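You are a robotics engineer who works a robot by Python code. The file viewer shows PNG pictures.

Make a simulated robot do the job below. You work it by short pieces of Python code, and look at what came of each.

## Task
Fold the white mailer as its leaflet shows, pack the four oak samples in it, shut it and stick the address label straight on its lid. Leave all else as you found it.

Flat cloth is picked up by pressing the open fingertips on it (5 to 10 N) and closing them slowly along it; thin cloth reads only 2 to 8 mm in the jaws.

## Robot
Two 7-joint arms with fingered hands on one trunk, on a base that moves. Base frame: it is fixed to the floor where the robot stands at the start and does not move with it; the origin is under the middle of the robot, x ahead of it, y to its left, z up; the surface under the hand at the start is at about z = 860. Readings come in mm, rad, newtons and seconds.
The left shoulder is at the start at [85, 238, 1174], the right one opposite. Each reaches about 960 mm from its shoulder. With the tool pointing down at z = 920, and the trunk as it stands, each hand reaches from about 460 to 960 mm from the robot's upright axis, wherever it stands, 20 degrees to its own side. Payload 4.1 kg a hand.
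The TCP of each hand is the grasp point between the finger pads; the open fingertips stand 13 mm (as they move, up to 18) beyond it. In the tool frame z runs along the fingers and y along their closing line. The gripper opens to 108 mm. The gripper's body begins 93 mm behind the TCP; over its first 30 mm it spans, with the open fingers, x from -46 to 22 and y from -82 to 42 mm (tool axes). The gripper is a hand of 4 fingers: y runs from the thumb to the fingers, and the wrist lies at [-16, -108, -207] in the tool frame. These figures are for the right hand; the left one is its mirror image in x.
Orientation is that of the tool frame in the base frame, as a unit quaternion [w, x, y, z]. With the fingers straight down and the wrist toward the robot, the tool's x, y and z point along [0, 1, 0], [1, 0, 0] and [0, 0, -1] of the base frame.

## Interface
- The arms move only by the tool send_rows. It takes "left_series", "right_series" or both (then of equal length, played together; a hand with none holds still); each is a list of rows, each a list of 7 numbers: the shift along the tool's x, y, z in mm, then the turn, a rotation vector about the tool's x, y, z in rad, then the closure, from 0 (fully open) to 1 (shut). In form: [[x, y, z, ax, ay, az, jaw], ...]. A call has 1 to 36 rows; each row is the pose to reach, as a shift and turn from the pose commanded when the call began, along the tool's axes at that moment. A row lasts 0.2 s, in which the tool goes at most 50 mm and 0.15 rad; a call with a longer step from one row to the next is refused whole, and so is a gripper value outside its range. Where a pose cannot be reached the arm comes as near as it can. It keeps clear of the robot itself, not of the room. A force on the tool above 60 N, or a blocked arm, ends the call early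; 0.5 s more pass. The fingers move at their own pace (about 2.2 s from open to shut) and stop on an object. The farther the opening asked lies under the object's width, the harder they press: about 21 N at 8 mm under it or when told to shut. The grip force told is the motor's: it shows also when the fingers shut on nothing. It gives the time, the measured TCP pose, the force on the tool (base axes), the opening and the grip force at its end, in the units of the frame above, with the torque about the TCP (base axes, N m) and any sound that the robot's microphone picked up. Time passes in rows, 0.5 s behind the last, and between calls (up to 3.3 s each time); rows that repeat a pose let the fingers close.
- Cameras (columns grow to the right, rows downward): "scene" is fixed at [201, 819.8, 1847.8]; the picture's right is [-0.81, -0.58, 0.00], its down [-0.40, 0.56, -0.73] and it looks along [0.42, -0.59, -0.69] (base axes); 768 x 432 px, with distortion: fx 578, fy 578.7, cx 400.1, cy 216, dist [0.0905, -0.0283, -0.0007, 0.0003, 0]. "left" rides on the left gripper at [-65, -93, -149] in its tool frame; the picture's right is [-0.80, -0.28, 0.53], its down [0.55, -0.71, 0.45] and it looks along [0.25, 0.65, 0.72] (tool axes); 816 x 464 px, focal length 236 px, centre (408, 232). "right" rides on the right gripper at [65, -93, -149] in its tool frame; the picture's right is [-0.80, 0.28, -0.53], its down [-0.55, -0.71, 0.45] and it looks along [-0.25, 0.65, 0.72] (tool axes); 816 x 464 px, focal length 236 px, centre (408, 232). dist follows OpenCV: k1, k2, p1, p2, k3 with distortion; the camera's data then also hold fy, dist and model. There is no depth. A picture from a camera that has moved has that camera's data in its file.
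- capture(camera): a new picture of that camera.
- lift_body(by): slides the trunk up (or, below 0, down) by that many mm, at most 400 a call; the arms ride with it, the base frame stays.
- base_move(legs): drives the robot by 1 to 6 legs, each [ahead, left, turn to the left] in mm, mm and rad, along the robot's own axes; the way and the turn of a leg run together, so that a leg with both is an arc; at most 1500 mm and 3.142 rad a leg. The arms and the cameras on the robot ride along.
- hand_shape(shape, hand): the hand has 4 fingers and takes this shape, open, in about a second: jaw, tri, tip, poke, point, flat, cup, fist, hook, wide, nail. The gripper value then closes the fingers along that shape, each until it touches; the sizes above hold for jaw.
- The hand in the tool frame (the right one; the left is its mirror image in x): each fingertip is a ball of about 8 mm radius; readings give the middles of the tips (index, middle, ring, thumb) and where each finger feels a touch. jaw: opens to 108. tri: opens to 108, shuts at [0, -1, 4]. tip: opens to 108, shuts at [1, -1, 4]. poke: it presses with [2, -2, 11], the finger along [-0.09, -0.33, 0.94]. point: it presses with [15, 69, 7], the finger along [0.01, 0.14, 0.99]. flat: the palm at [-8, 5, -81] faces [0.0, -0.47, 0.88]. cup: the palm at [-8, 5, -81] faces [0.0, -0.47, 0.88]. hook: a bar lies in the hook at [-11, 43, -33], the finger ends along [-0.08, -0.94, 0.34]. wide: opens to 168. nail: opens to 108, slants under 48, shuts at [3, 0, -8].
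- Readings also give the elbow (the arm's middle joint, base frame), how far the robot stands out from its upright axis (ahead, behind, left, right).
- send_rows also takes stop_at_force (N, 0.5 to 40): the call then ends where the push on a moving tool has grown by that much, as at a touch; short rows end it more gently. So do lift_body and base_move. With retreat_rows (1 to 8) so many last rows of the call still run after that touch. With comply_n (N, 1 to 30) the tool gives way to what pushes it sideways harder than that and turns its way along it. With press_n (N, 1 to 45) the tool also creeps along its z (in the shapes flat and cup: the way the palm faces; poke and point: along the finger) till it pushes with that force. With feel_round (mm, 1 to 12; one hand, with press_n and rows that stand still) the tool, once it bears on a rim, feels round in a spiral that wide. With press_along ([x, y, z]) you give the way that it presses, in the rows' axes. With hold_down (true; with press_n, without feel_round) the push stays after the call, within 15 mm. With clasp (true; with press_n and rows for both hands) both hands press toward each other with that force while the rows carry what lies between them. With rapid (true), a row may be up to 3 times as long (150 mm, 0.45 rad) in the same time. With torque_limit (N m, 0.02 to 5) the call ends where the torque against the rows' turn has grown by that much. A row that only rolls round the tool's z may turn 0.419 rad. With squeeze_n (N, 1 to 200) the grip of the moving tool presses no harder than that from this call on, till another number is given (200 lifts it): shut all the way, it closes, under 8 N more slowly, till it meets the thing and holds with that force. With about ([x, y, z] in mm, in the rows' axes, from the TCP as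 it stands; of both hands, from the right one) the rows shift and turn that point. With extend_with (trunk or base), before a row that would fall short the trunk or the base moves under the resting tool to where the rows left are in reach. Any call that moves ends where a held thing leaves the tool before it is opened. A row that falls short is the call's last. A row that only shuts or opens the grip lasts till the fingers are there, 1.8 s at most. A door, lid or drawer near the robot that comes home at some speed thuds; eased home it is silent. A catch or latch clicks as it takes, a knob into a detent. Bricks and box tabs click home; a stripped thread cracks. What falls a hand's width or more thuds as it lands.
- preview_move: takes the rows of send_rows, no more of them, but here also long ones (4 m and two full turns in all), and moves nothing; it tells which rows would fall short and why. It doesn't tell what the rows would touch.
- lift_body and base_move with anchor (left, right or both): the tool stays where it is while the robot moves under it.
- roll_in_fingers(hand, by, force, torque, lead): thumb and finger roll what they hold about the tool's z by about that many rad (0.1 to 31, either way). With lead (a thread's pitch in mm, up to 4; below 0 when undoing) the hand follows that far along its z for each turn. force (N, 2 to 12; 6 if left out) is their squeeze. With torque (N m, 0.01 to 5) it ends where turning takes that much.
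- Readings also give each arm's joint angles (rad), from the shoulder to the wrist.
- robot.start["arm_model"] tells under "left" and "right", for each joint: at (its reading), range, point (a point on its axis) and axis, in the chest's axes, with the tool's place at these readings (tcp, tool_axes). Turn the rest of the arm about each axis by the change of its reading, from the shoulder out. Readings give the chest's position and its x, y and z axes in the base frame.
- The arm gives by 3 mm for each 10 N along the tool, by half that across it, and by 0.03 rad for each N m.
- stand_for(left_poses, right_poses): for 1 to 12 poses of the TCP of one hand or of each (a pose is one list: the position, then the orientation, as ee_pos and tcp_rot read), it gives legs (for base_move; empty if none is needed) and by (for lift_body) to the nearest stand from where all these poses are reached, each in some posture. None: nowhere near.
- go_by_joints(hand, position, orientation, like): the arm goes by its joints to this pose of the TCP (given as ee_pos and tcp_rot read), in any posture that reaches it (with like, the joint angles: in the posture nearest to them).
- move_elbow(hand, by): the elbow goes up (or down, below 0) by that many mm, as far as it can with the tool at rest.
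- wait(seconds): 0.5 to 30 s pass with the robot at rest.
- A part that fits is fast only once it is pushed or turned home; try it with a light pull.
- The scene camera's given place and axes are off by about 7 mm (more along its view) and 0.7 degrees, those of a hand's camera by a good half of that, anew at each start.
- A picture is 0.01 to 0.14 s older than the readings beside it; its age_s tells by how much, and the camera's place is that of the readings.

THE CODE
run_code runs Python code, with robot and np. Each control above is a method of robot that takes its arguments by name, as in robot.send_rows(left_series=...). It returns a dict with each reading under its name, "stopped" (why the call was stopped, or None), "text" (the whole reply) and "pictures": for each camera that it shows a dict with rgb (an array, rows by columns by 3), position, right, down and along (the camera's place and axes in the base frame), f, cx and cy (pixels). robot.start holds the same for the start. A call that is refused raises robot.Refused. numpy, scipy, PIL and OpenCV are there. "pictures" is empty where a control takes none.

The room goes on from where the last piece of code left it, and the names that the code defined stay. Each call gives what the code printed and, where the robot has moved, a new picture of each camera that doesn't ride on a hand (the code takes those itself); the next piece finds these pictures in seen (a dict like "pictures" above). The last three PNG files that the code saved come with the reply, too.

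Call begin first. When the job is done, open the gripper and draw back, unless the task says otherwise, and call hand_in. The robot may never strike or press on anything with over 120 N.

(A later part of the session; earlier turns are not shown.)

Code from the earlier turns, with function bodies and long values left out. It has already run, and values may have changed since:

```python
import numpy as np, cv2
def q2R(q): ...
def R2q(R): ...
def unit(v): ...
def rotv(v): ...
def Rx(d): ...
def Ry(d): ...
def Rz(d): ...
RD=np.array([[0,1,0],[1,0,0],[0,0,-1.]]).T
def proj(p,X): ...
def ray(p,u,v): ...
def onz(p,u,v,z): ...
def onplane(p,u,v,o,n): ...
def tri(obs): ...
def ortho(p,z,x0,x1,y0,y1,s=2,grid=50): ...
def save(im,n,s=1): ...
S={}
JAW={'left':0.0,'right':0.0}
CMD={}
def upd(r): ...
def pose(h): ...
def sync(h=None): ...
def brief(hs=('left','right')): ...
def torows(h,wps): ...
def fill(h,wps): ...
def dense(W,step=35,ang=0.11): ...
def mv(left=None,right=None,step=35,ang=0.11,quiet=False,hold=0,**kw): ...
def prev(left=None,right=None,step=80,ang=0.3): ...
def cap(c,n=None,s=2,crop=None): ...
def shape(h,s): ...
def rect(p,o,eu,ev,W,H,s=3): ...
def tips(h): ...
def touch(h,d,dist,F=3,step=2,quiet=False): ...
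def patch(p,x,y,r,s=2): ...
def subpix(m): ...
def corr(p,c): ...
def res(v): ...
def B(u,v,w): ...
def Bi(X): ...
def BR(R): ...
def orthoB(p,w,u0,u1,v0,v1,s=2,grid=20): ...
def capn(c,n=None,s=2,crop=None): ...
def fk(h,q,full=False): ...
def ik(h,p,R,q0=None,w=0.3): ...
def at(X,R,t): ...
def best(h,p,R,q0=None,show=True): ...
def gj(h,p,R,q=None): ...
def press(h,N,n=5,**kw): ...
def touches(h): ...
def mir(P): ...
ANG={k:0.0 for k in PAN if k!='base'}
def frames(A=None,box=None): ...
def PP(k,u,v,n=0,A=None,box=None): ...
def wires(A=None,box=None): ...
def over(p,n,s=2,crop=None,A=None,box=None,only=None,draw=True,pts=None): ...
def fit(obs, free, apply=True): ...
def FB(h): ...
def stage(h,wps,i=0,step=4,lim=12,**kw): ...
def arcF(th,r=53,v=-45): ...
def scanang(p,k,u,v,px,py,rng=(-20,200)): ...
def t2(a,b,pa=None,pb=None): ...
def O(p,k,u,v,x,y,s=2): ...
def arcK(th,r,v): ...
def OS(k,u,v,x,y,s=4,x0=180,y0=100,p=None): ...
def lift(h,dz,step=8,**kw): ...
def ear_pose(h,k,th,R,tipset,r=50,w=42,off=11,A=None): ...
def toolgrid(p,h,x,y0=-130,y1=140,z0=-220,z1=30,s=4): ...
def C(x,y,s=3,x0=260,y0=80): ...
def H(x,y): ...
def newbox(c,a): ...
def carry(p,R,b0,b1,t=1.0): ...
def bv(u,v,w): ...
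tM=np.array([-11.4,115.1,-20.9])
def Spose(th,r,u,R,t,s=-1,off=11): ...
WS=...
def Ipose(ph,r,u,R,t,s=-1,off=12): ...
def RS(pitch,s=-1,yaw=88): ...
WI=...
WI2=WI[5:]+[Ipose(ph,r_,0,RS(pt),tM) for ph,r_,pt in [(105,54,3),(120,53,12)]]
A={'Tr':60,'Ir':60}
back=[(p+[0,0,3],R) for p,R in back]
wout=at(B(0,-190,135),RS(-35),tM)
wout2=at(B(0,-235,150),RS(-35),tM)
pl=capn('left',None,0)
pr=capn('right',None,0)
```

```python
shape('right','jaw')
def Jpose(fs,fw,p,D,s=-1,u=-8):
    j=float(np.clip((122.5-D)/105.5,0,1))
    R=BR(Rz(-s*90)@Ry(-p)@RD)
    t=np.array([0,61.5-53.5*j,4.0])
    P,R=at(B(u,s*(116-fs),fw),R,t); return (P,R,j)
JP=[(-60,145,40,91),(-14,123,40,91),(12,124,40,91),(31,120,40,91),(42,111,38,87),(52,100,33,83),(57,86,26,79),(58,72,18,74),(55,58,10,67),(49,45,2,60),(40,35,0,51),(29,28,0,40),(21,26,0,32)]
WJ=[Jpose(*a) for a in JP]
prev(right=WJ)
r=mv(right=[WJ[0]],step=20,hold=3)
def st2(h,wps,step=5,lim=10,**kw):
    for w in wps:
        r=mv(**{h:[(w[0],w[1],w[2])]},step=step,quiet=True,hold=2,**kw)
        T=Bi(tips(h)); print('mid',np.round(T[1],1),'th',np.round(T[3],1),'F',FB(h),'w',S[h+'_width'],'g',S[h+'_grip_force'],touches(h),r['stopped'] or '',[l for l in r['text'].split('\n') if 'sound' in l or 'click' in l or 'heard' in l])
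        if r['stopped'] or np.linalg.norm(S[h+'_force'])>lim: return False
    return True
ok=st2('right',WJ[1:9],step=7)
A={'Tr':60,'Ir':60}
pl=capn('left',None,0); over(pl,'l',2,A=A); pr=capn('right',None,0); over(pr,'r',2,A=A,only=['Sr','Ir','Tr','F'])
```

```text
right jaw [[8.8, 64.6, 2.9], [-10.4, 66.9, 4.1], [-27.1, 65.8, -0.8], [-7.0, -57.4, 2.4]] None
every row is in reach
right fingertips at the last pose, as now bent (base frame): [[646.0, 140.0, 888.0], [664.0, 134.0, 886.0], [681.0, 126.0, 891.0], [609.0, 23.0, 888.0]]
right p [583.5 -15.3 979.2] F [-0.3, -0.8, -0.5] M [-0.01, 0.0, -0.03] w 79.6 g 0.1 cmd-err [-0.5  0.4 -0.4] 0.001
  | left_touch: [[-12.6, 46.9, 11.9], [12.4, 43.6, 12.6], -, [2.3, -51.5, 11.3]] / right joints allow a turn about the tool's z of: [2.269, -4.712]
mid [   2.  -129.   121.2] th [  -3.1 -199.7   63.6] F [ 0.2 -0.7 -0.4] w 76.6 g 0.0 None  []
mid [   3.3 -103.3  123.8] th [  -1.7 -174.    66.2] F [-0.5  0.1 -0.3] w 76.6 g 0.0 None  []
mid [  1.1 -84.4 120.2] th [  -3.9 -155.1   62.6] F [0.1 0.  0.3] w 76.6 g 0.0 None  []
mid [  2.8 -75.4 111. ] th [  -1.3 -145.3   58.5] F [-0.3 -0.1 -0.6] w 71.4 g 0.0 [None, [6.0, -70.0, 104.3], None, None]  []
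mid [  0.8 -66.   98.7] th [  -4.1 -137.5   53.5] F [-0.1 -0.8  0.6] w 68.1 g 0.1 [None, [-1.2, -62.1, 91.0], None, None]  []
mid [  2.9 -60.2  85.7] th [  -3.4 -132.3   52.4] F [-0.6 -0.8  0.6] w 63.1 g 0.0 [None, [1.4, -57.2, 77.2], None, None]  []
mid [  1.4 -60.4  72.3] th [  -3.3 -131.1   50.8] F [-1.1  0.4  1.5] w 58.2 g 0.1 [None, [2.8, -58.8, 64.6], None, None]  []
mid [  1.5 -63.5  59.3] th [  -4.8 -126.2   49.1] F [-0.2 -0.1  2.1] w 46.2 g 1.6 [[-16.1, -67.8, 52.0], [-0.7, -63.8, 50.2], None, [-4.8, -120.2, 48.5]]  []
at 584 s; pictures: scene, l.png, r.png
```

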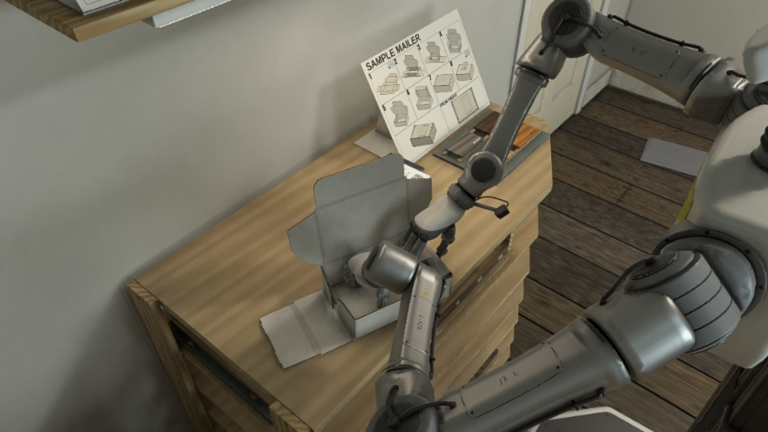

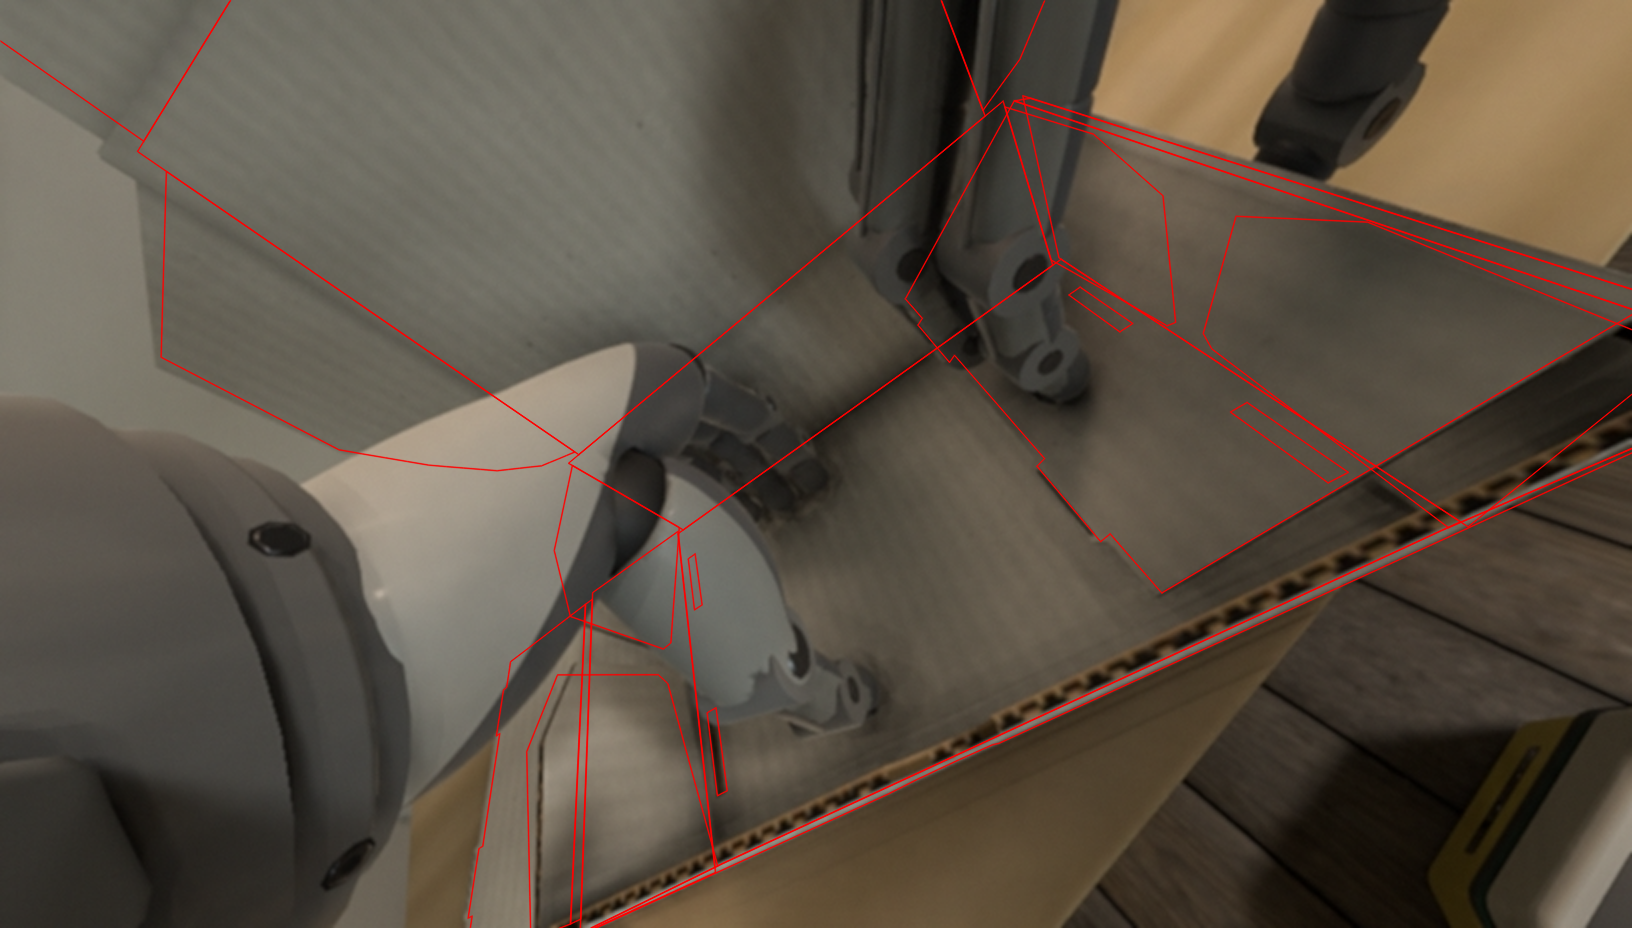

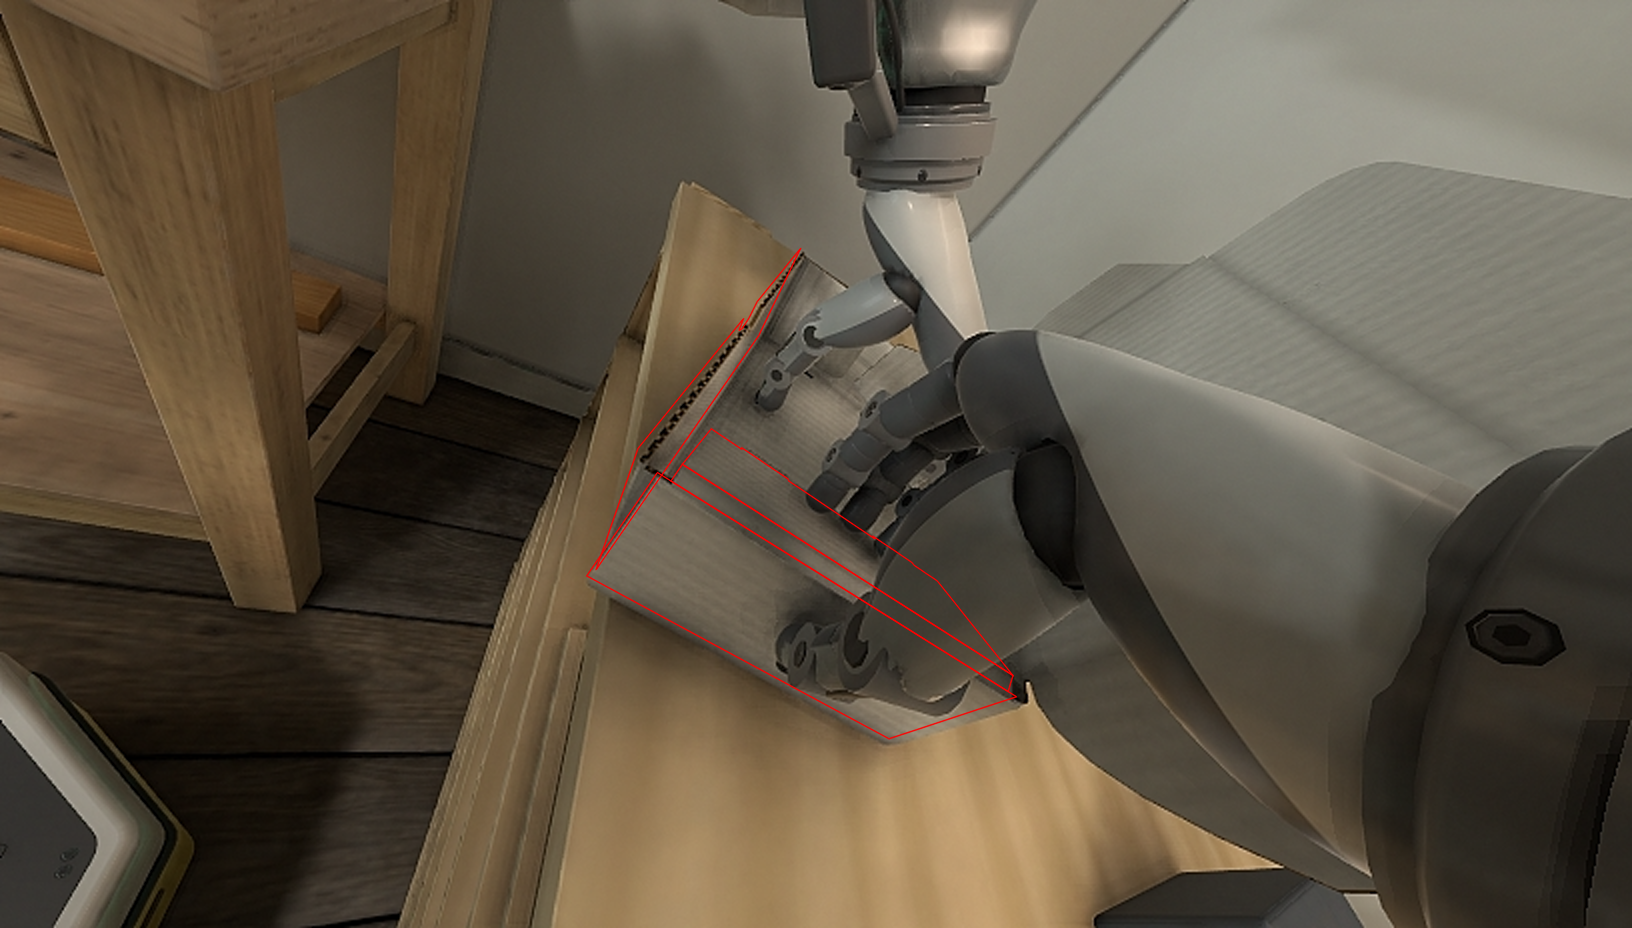

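```python
ok=st2('right',WJ[9:],step=4,lim=12)
print(S['text'][-600:])
A={'Tr':90,'Ir':90}
pl=capn('left',None,0); over(pl,'l',2,A=A,draw=False); pr=capn('right',None,0); over(pr,'r',2,A=A,only=['Sr','Ir','Tr','F'])
```

```text
mid [  2.1 -67.3  46.1] th [  -6.2 -127.1   45.4] F [-0.3  0.6  1.7] w 43.6 g 0.0 [[-15.9, -71.4, 40.5], [-1.4, -68.0, 37.0], None, None]  []
mid [  1.6 -79.9  36.7] th [  -6.5 -124.5   38. ] F [ 0.9 -1.1  0.7] w 33.4 g 2.8 [[-16.0, -86.1, 32.2], None, [19.7, -86.8, 34.9], [-6.6, -118.6, 37.2]]  []
mid [  3.1 -87.8  32.1] th [  -6.3 -124.3   33.8] F [-0.5 -0.9  7.9] w 25.6 g 8.2 [[-15.3, -93.4, 30.3], [3.7, -93.3, 30.5], [22.0, -94.2, 33.1], [-7.2, -117.1, 33.2]]  []
mid [  2.4 -90.8  31.8] th [  -7.1 -124.3   32.6] F [0.9 5.5 8.5] w 23.5 g 20.6 [[-16.4, -95.0, 29.5], [1.7, -95.2, 30.0], [20.3, -97.6, 33.7], [-7.7, -119.4, 32.5]]  []
ngertips: [[9.4, 18.0, 3.4], [-9.8, 18.6, 2.9], [-27.4, 18.5, 0.2], [-0.2, -14.9, 1.9]]
right_touch: [[9.0, 14.4, 5.1], [-9.1, 14.2, 4.7], [-27.7, 11.7, 1.1], [0.4, -10.0, 2.0]]
right_joint angles: [1.765, 0.463, -2.3, 1.759, -0.202, -0.204, 2.166]
right_elbow: [556.0, -255.1, 1350.0]
right joints allow a turn about the tool's z of: [2.443, -3.316]
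trunk travel left (down, up): [-768.0, 172.0]
robot x, y, heading: [90.2, -0.3, -0.001]
stands out: [685.0, 289.0, 599.0, 319.0]
chest position: [90.0, 1.0, 1259.8]
chest axes: [[1.0, -0.0035, -0.0018], [0.0035, 1.0, -0.0009], [0.0018, 0.0009, 1.0]]
at 589 s; pictures: scene, l.png, r.png
```

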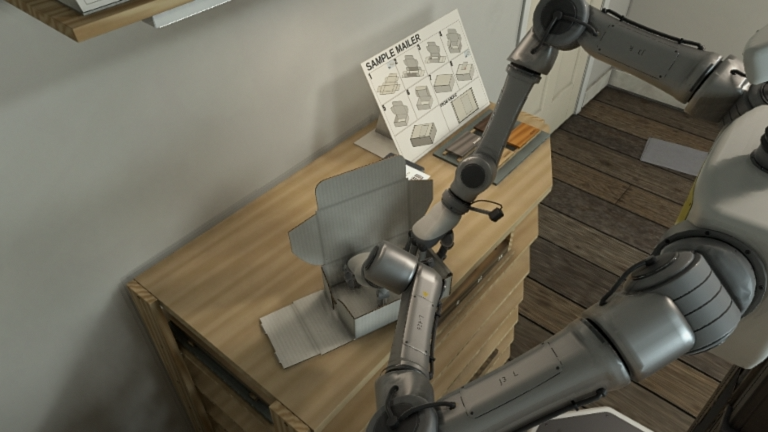

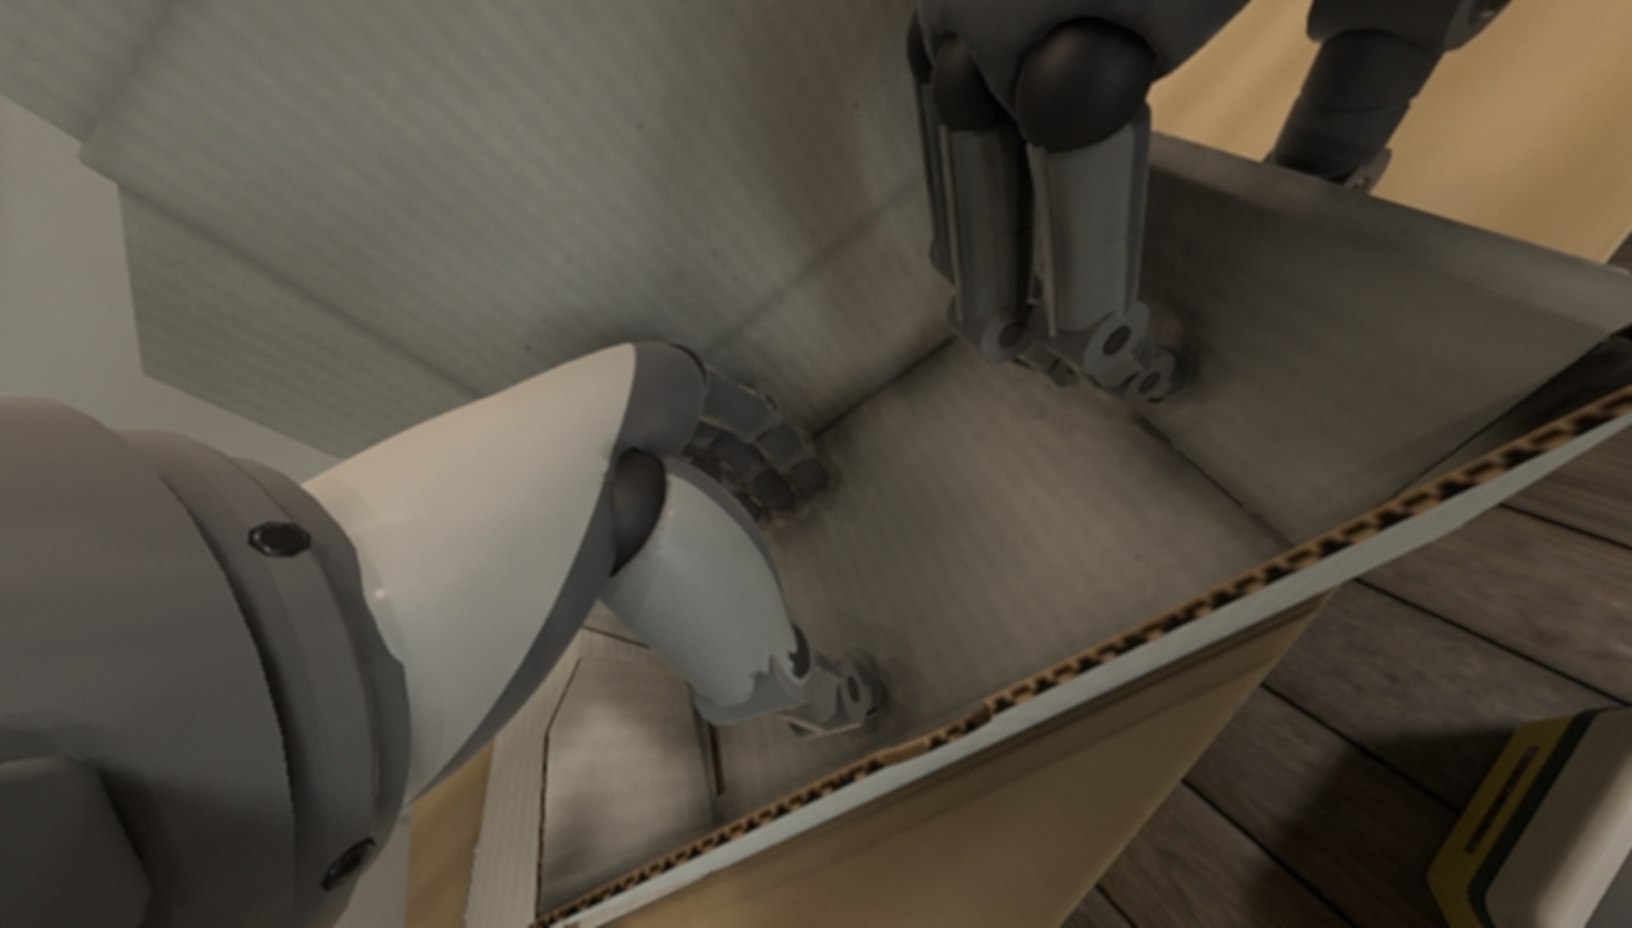

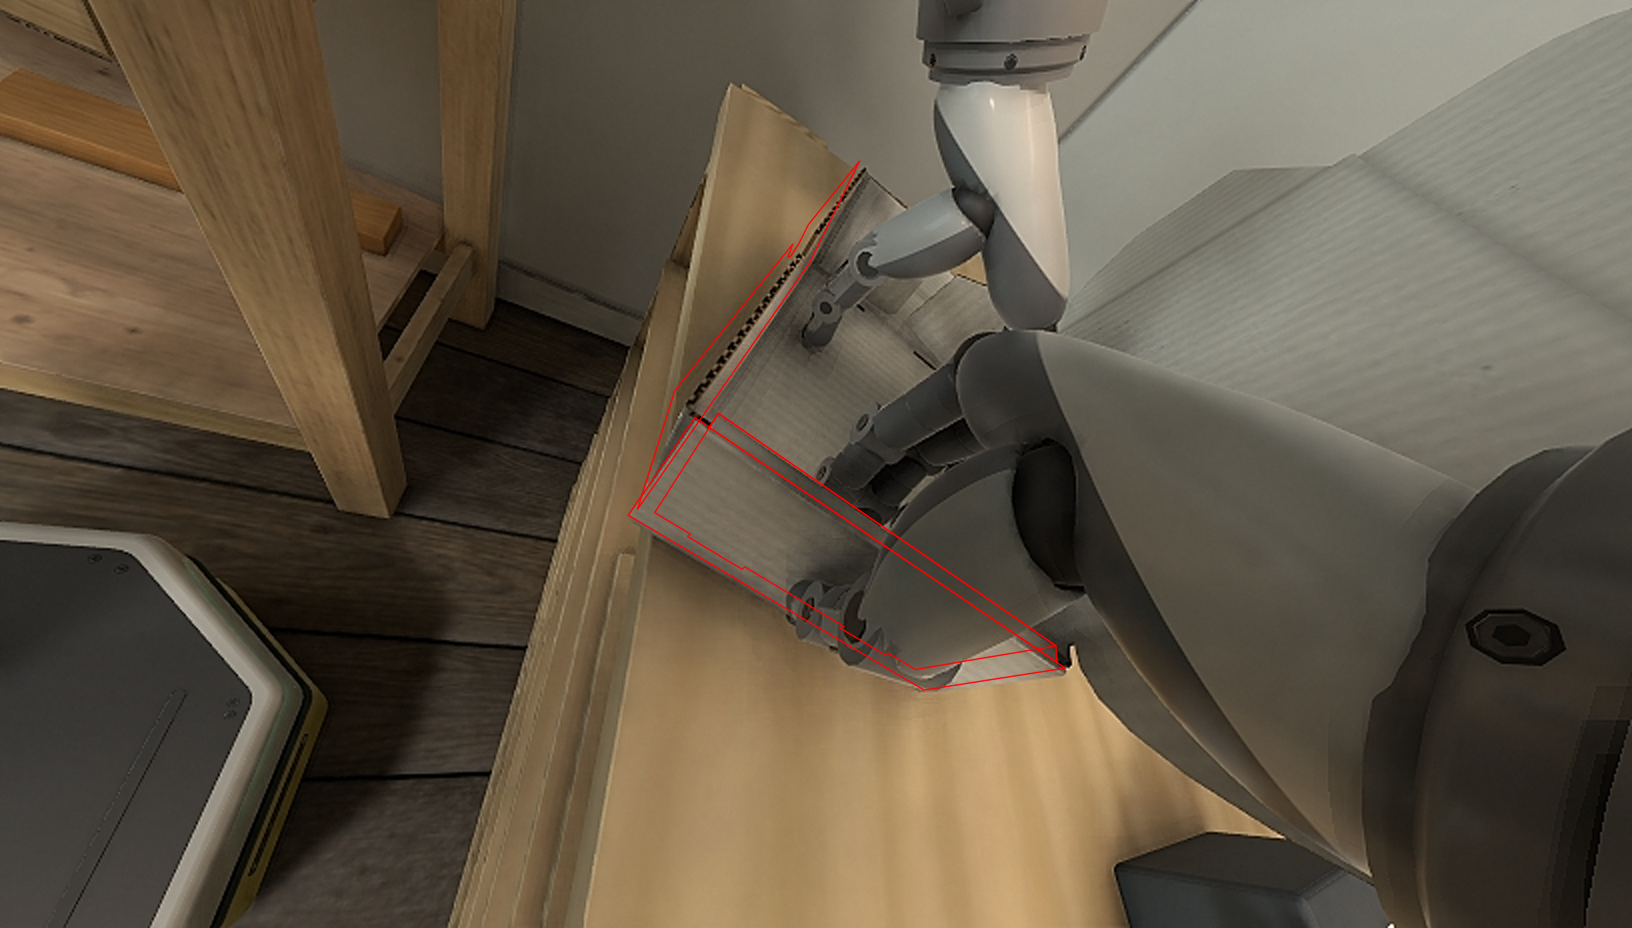

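```python
def snd(r): return [l for l in r['text'].split('\n') if not any(l.startswith(k) for k in ('clock','left','right','trunk travel','robot x','stands out','chest '))]
def rep(h,r):
    T=Bi(tips(h)); print('mid',np.round(T[1],1),'th',np.round(T[3],1),'F',FB(h),'w',S[h+'_width'],'g',S[h+'_grip_force'],r['stopped'] or '',snd(r))
p,R=CMD['right']; print(Bi(p),Bi(pose('right')[0]))
r=mv(right=[(p+bv(0,3,5),R,JAW['right'])],step=2,hold=3,quiet=True); rep('right',r)
p,R=CMD['right']
r=mv(right=[(p+bv(0,0,1.5),BR(Rz(90)@Ry(-5)@RD),0.95)],step=2,ang=0.03,hold=4,quiet=True); rep('right',r)
pl=capn('left',None,0); over(pl,'l',2,A=A,draw=False)
```

```text
[  -8.         -110.60663507   30.        ] [  -7.38346045 -109.41537264   34.6       ]
mid [  2.7 -90.7  32.9] th [  -7.1 -124.4   33.7] F [1.7 2.6 0.9] w 22.1 g 18.7  []
mid [  2.5 -94.1  35.6] th [  -8.5 -124.4   32.5] F [ 1.  -3.1 -0.6] w 19.5 g 20.8  []
at 593 s; pictures: scene, l.png
```

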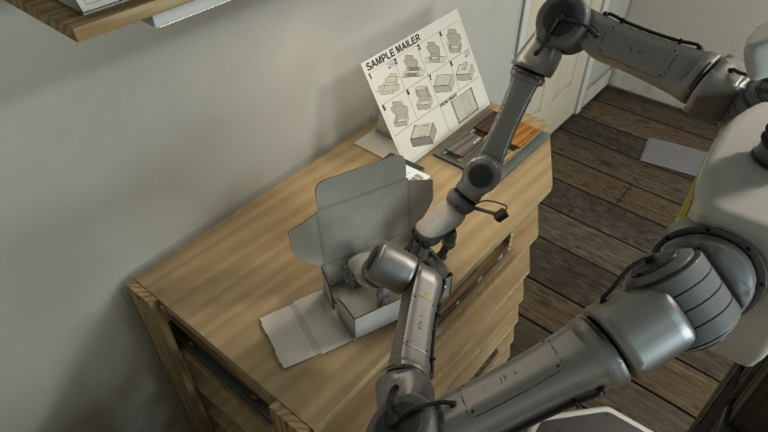

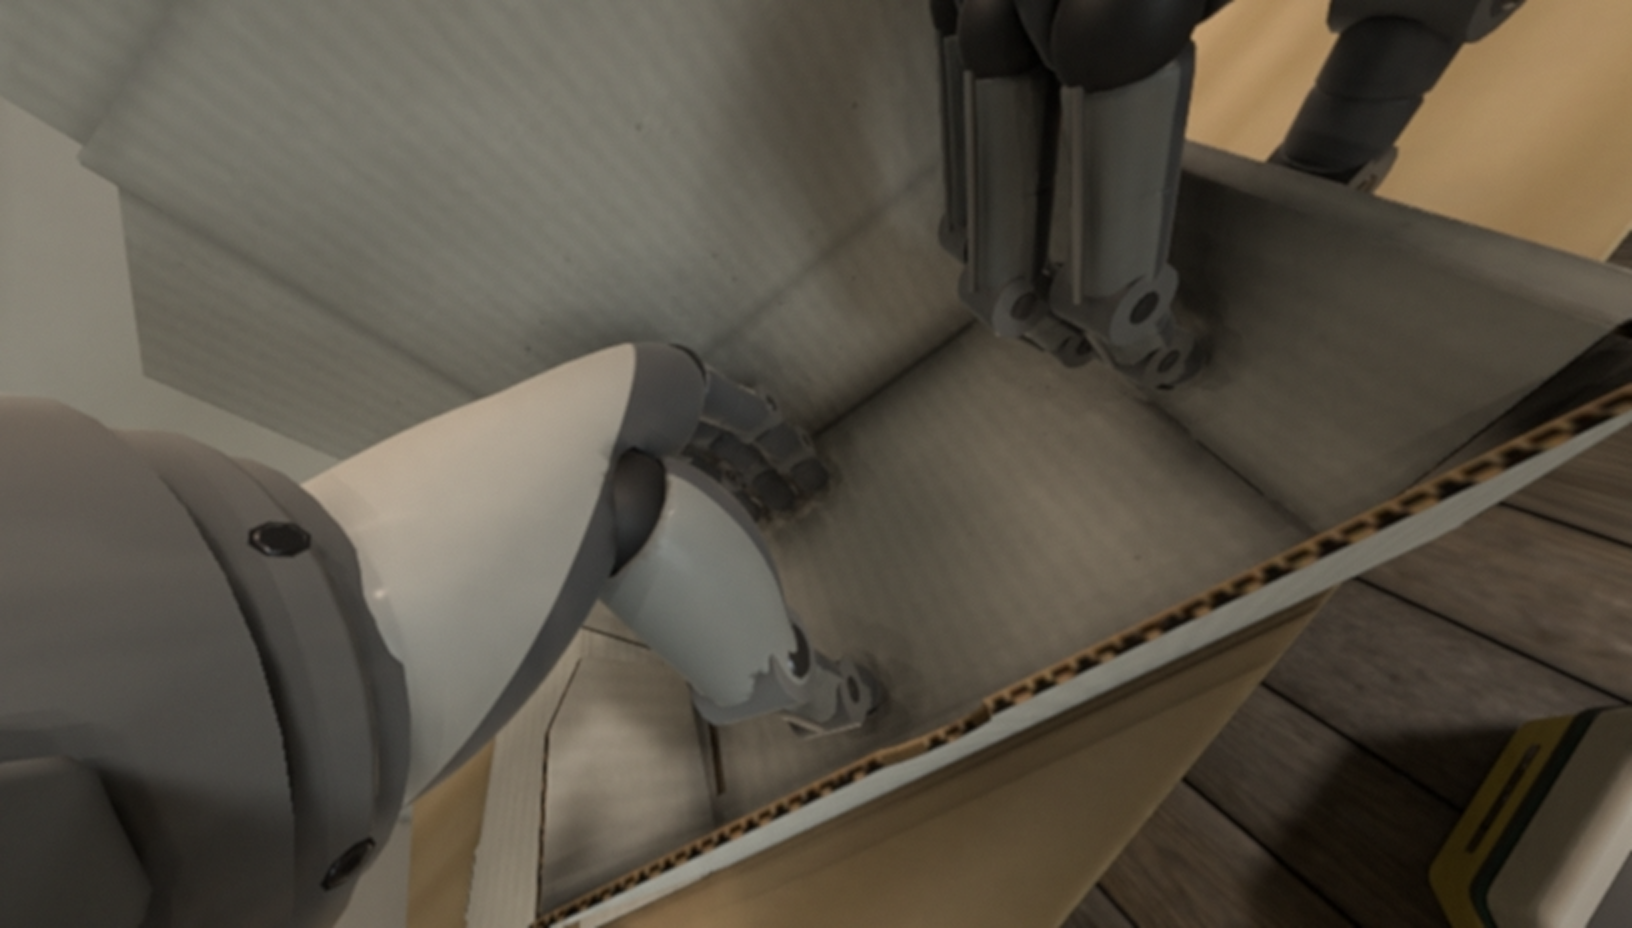

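```python
p,R=CMD['right']
r=mv(right=[(p+bv(0,-2.5,1.5),BR(Rz(90)@Ry(-11)@RD),1.0)],step=2,ang=0.025,hold=4,quiet=True); rep('right',r)
ANG.update({'F':87,'K':88})
pl=capn('left',None,0); over(pl,'l',2,A=A,only=['Ir','slot3','slot1','F','Tr'])
pr=capn('right',None,0); over(pr,'r',6,crop=(290,160,480,330),draw=False)
```

```text
mid [  1.6 -98.2  37.3] th [  -7.5 -124.5   31.8] F [ 0.2 -2.  -0.4] w 16.1 g 20.8  []
at 596 s; pictures: scene, l.png, r.png
```

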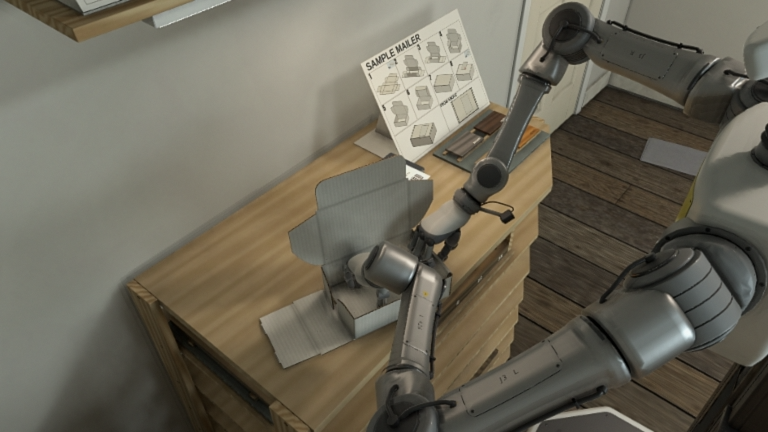

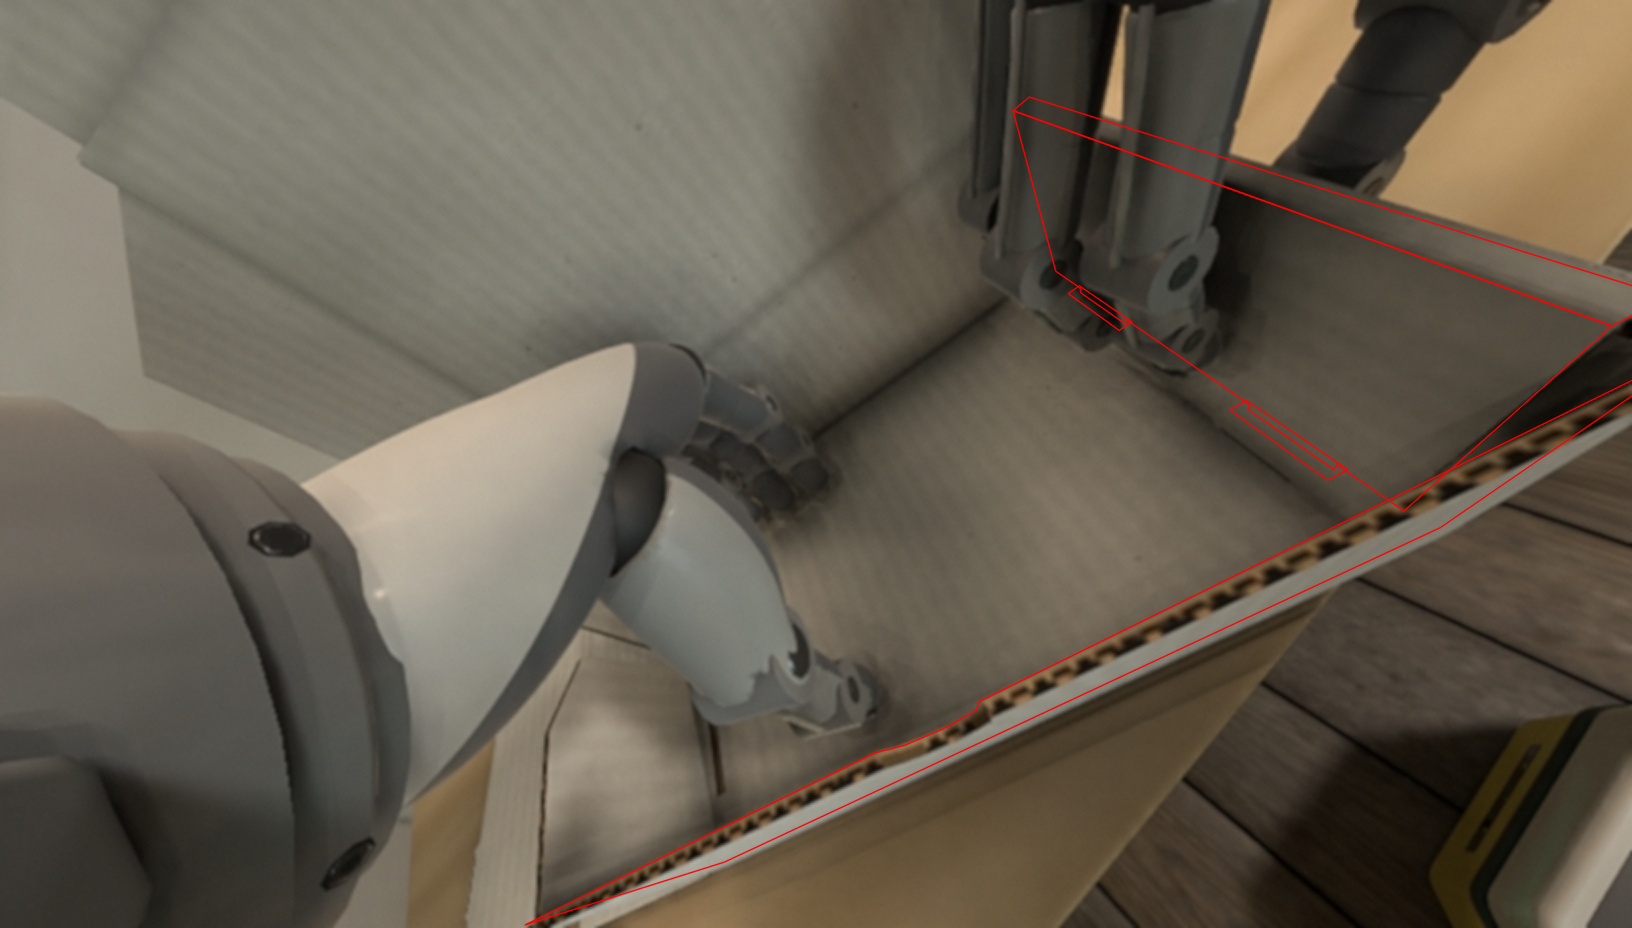

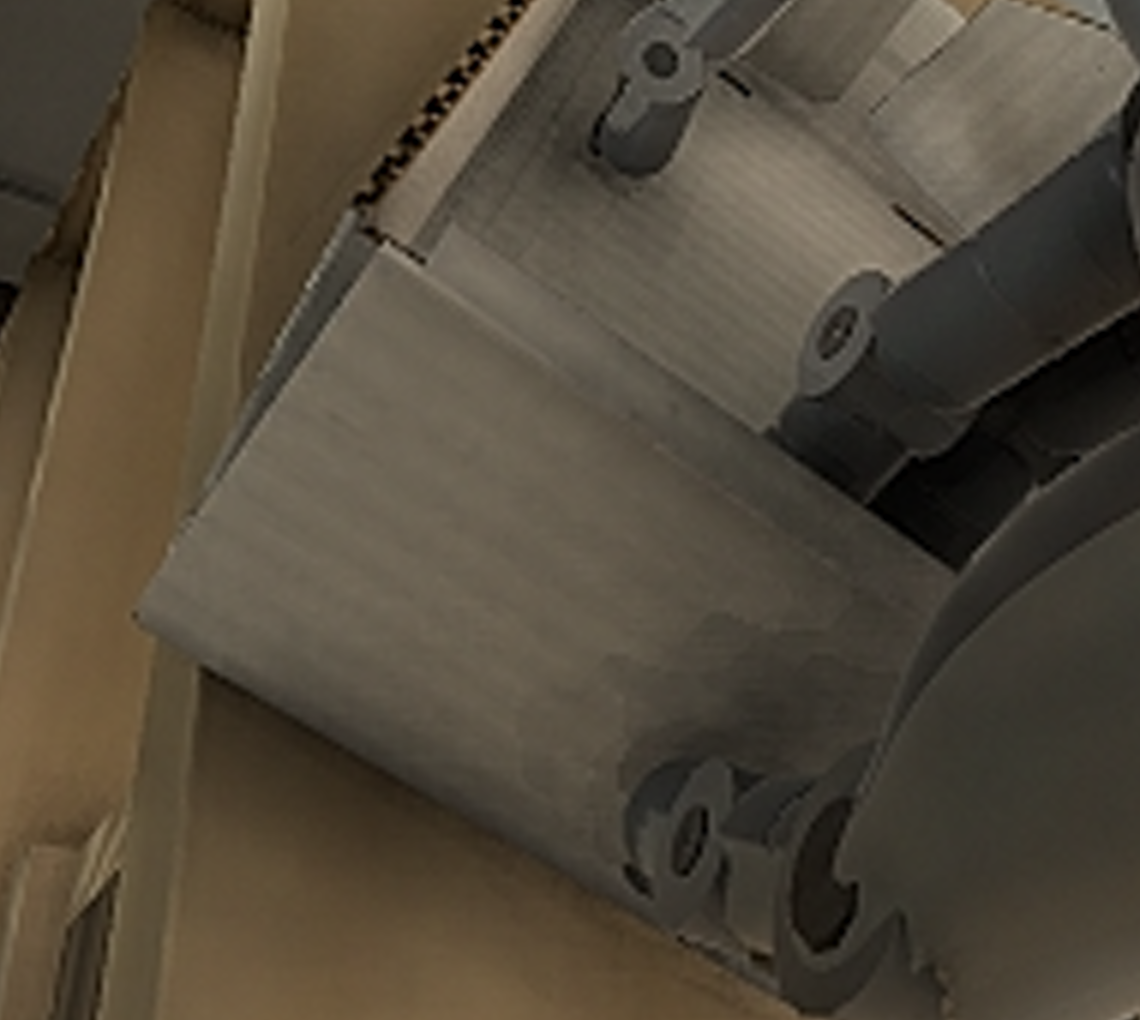

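```python
for pt in (-17,-23):
    p,R=CMD['right']
    r=mv(right=[(p+bv(0,-1.2,0.8),BR(Rz(90)@Ry(pt)@RD),1.0)],step=2,ang=0.025,hold=4,quiet=True); rep('right',r); print(touches('right'))
    if snd(r) or S['right_width']<12: break
pl=capn('left',None,0); over(pl,'l',2,A=A,only=['Ir','slot3','slot1','F','Tr'])
pr=capn('right',None,0); over(pr,'r',6,crop=(290,160,480,330),draw=False)
```

```text
mid [   1.  -101.    38.2] th [  -9.2 -122.5   32.2] F [ 0.  -5.2 -0.5] w 14.0 g 21.1  []
[[-17.2, -108.2, 36.2], [0.7, -107.0, 38.2], [19.0, -106.4, 41.3], [-8.6, -117.3, 31.9]]
mid [   3.3 -102.4   40.6] th [  -7.6 -122.6   32.4] F [ 0.8 -0.6 -2. ] w 11.6 g 21.2  []
[[-15.5, -107.6, 39.6], [3.4, -107.3, 41.3], [20.7, -107.0, 42.9], [-6.7, -116.6, 32.8]]
at 601 s; pictures: scene, l.png, r.png
```

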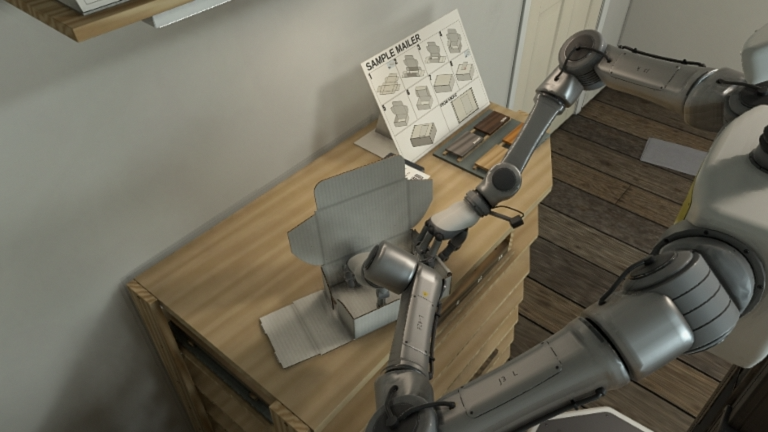

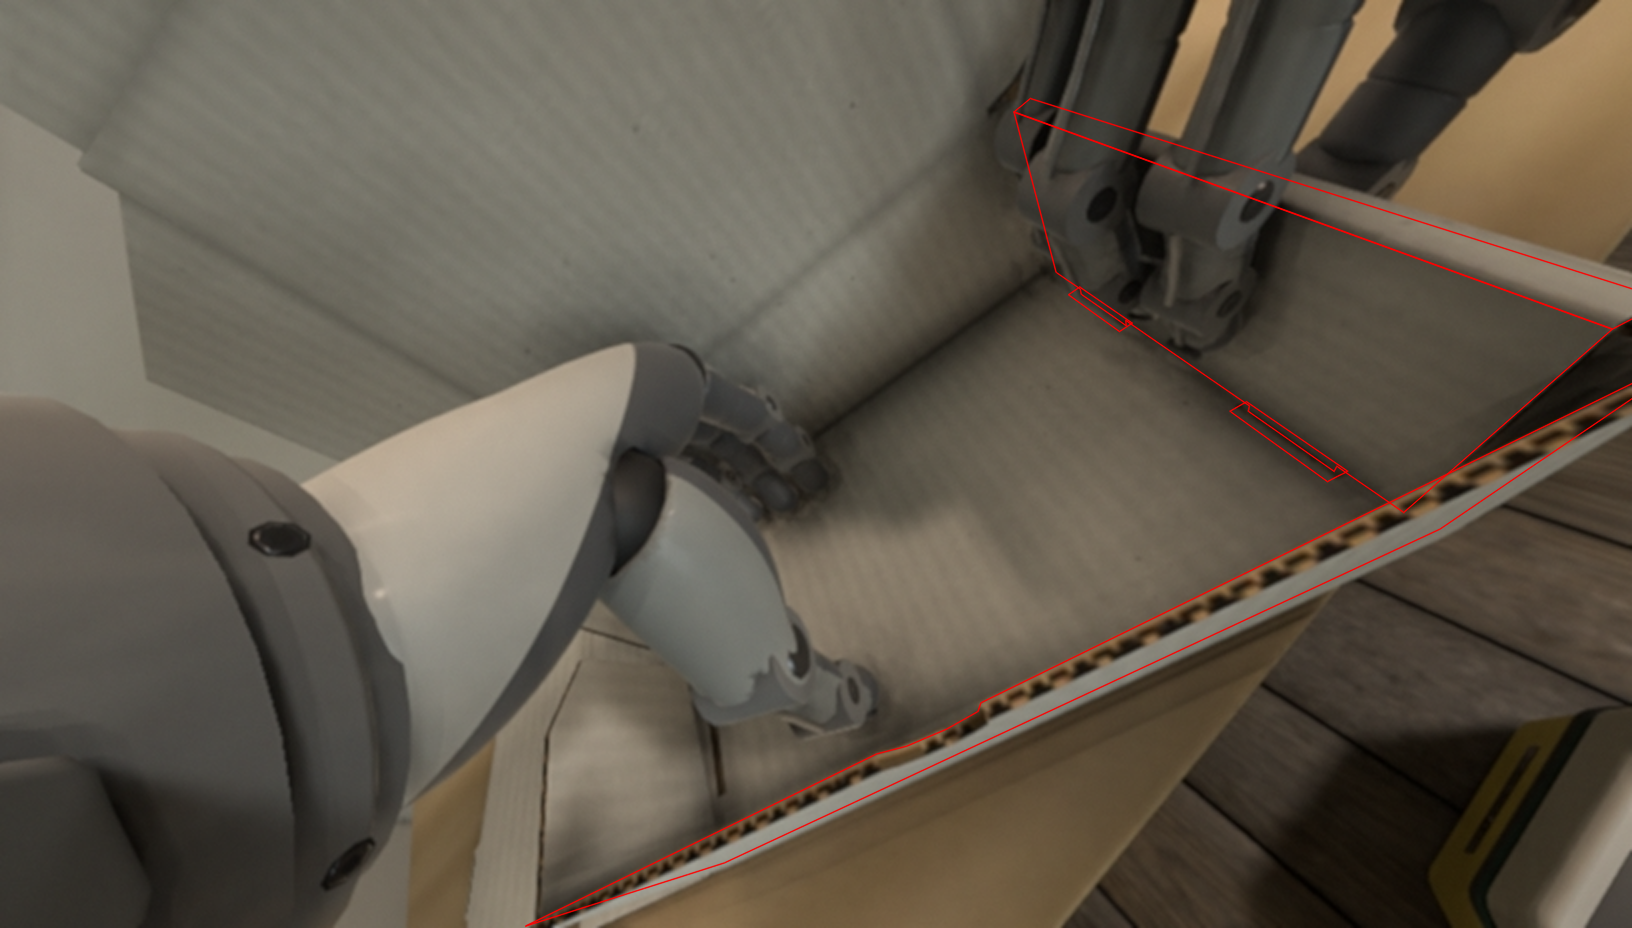

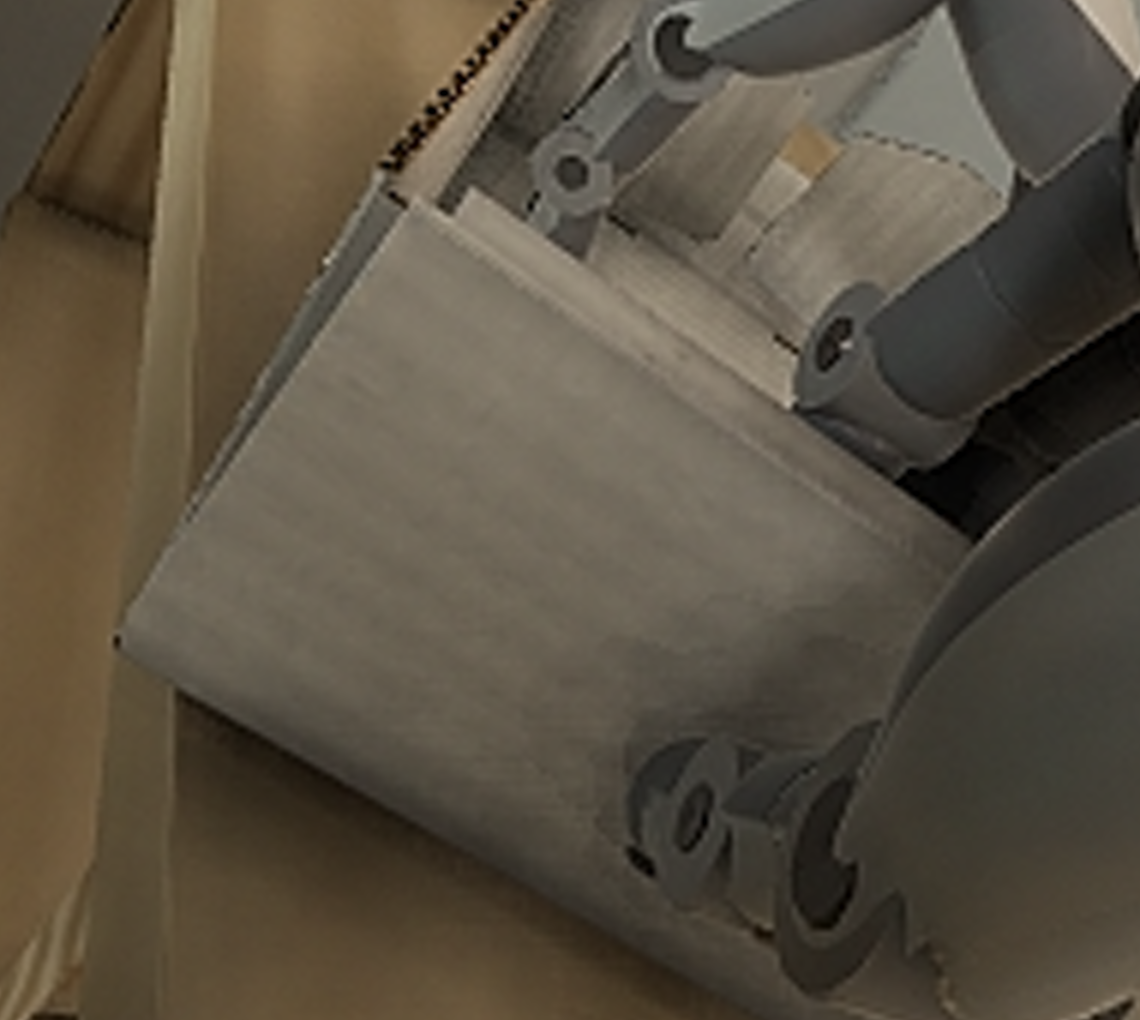

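```python
print(r['text']); print([k for k in r if not k.startswith(('left','right'))])
p,R=CMD['right']
r=mv(right=[(p+bv(0,0,-3),BR(Rz(90)@Ry(-14)@RD),1.0)],step=2,ang=0.025,hold=4,quiet=True); rep('right',r); print(touches('right'))
pl=capn('left',None,0); over(pl,'l',4,crop=(480,30,816,300),draw=False)
```

```text
clock: 601.4
left_ee_pos: [694.3, 206.7, 875.0]
left_tcp_rot: [0.004, 0.846, 0.533, 0.002]
left_force: [-0.4, 1.8, 19.1]
left_mean force: [-0.03, 1.4, 18.24]
left_still pressing with: 18
left_moment: [-0.1, -0.03, -0.06]
left_width: 72.9
left_grip_force: 0.2
left_shape: jaw
left_fingertips: [[-7.9, 44.2, 4.2], [10.4, 44.0, 2.8], [27.3, 46.3, -0.9], [4.8, -46.8, 2.1]]
left_touch: [[-12.5, 46.2, 12.4], [9.6, 44.2, 11.7], -, [2.4, -52.9, 11.8]]
left_joint angles: [0.663, 1.012, -1.054, 2.042, 0.581, -0.956, 0.843]
left_elbow: [372.8, 526.6, 1109.4]
right_ee_pos: [626.5, 74.9, 898.2]
right_tcp_rot: [0.043, 0.214, 0.957, 0.192]
right_force: [0.5, -0.9, -2.0]
right_mean force: [-0.08, -1.11, -1.13]
right_moment: [-0.18, 0.09, 0.11]
right_width: 11.6
right_grip_force: 21.2
right_shape: jaw
right_fingertips: [[9.6, 10.6, 4.1], [-10.0, 11.3, 2.1], [-28.0, 13.1, -0.2], [0.9, -10.5, 1.9]]
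right_touch: [[8.8, 6.1, 1.0], [-10.1, 7.1, -0.4], [-27.4, 8.0, -1.7], [0.0, -4.8, 3.9]]
right_joint angles: [1.321, 0.702, -1.925, 1.792, -0.682, -0.321, 2.133]
right_elbow: [526.7, -382.9, 1216.1]
right joints allow a turn about the tool's z of: [2.269, -5.236]
trunk travel left (down, up): [-768.0, 172.0]
robot x, y, heading: [90.2, -0.3, -0.001]
stands out: [685.0, 289.0, 599.0, 461.0]
chest position: [92.4, -0.1, 1259.4]
chest axes: [[1.0, -0.0036, -0.003], [0.0036, 1.0, -0.0003], [0.003, 0.0003, 1.0]]
['stopped', 'text', 'clock', 'trunk travel left (down, up)', 'robot x, y, heading', 'stands out', 'chest position', 'chest axes', 'pictures']
mid [   2.4 -102.3   38.1] th [  -7.6 -123.6   33.4] F [ 1.  -0.4 -0.9] w 10.6 g 20.7  []
[[-14.4, -108.8, 36.4], [1.9, -109.0, 37.7], [20.1, -108.1, 42.2], [-7.9, -118.1, 34.1]]
at 605 s; pictures: scene, l.png
```

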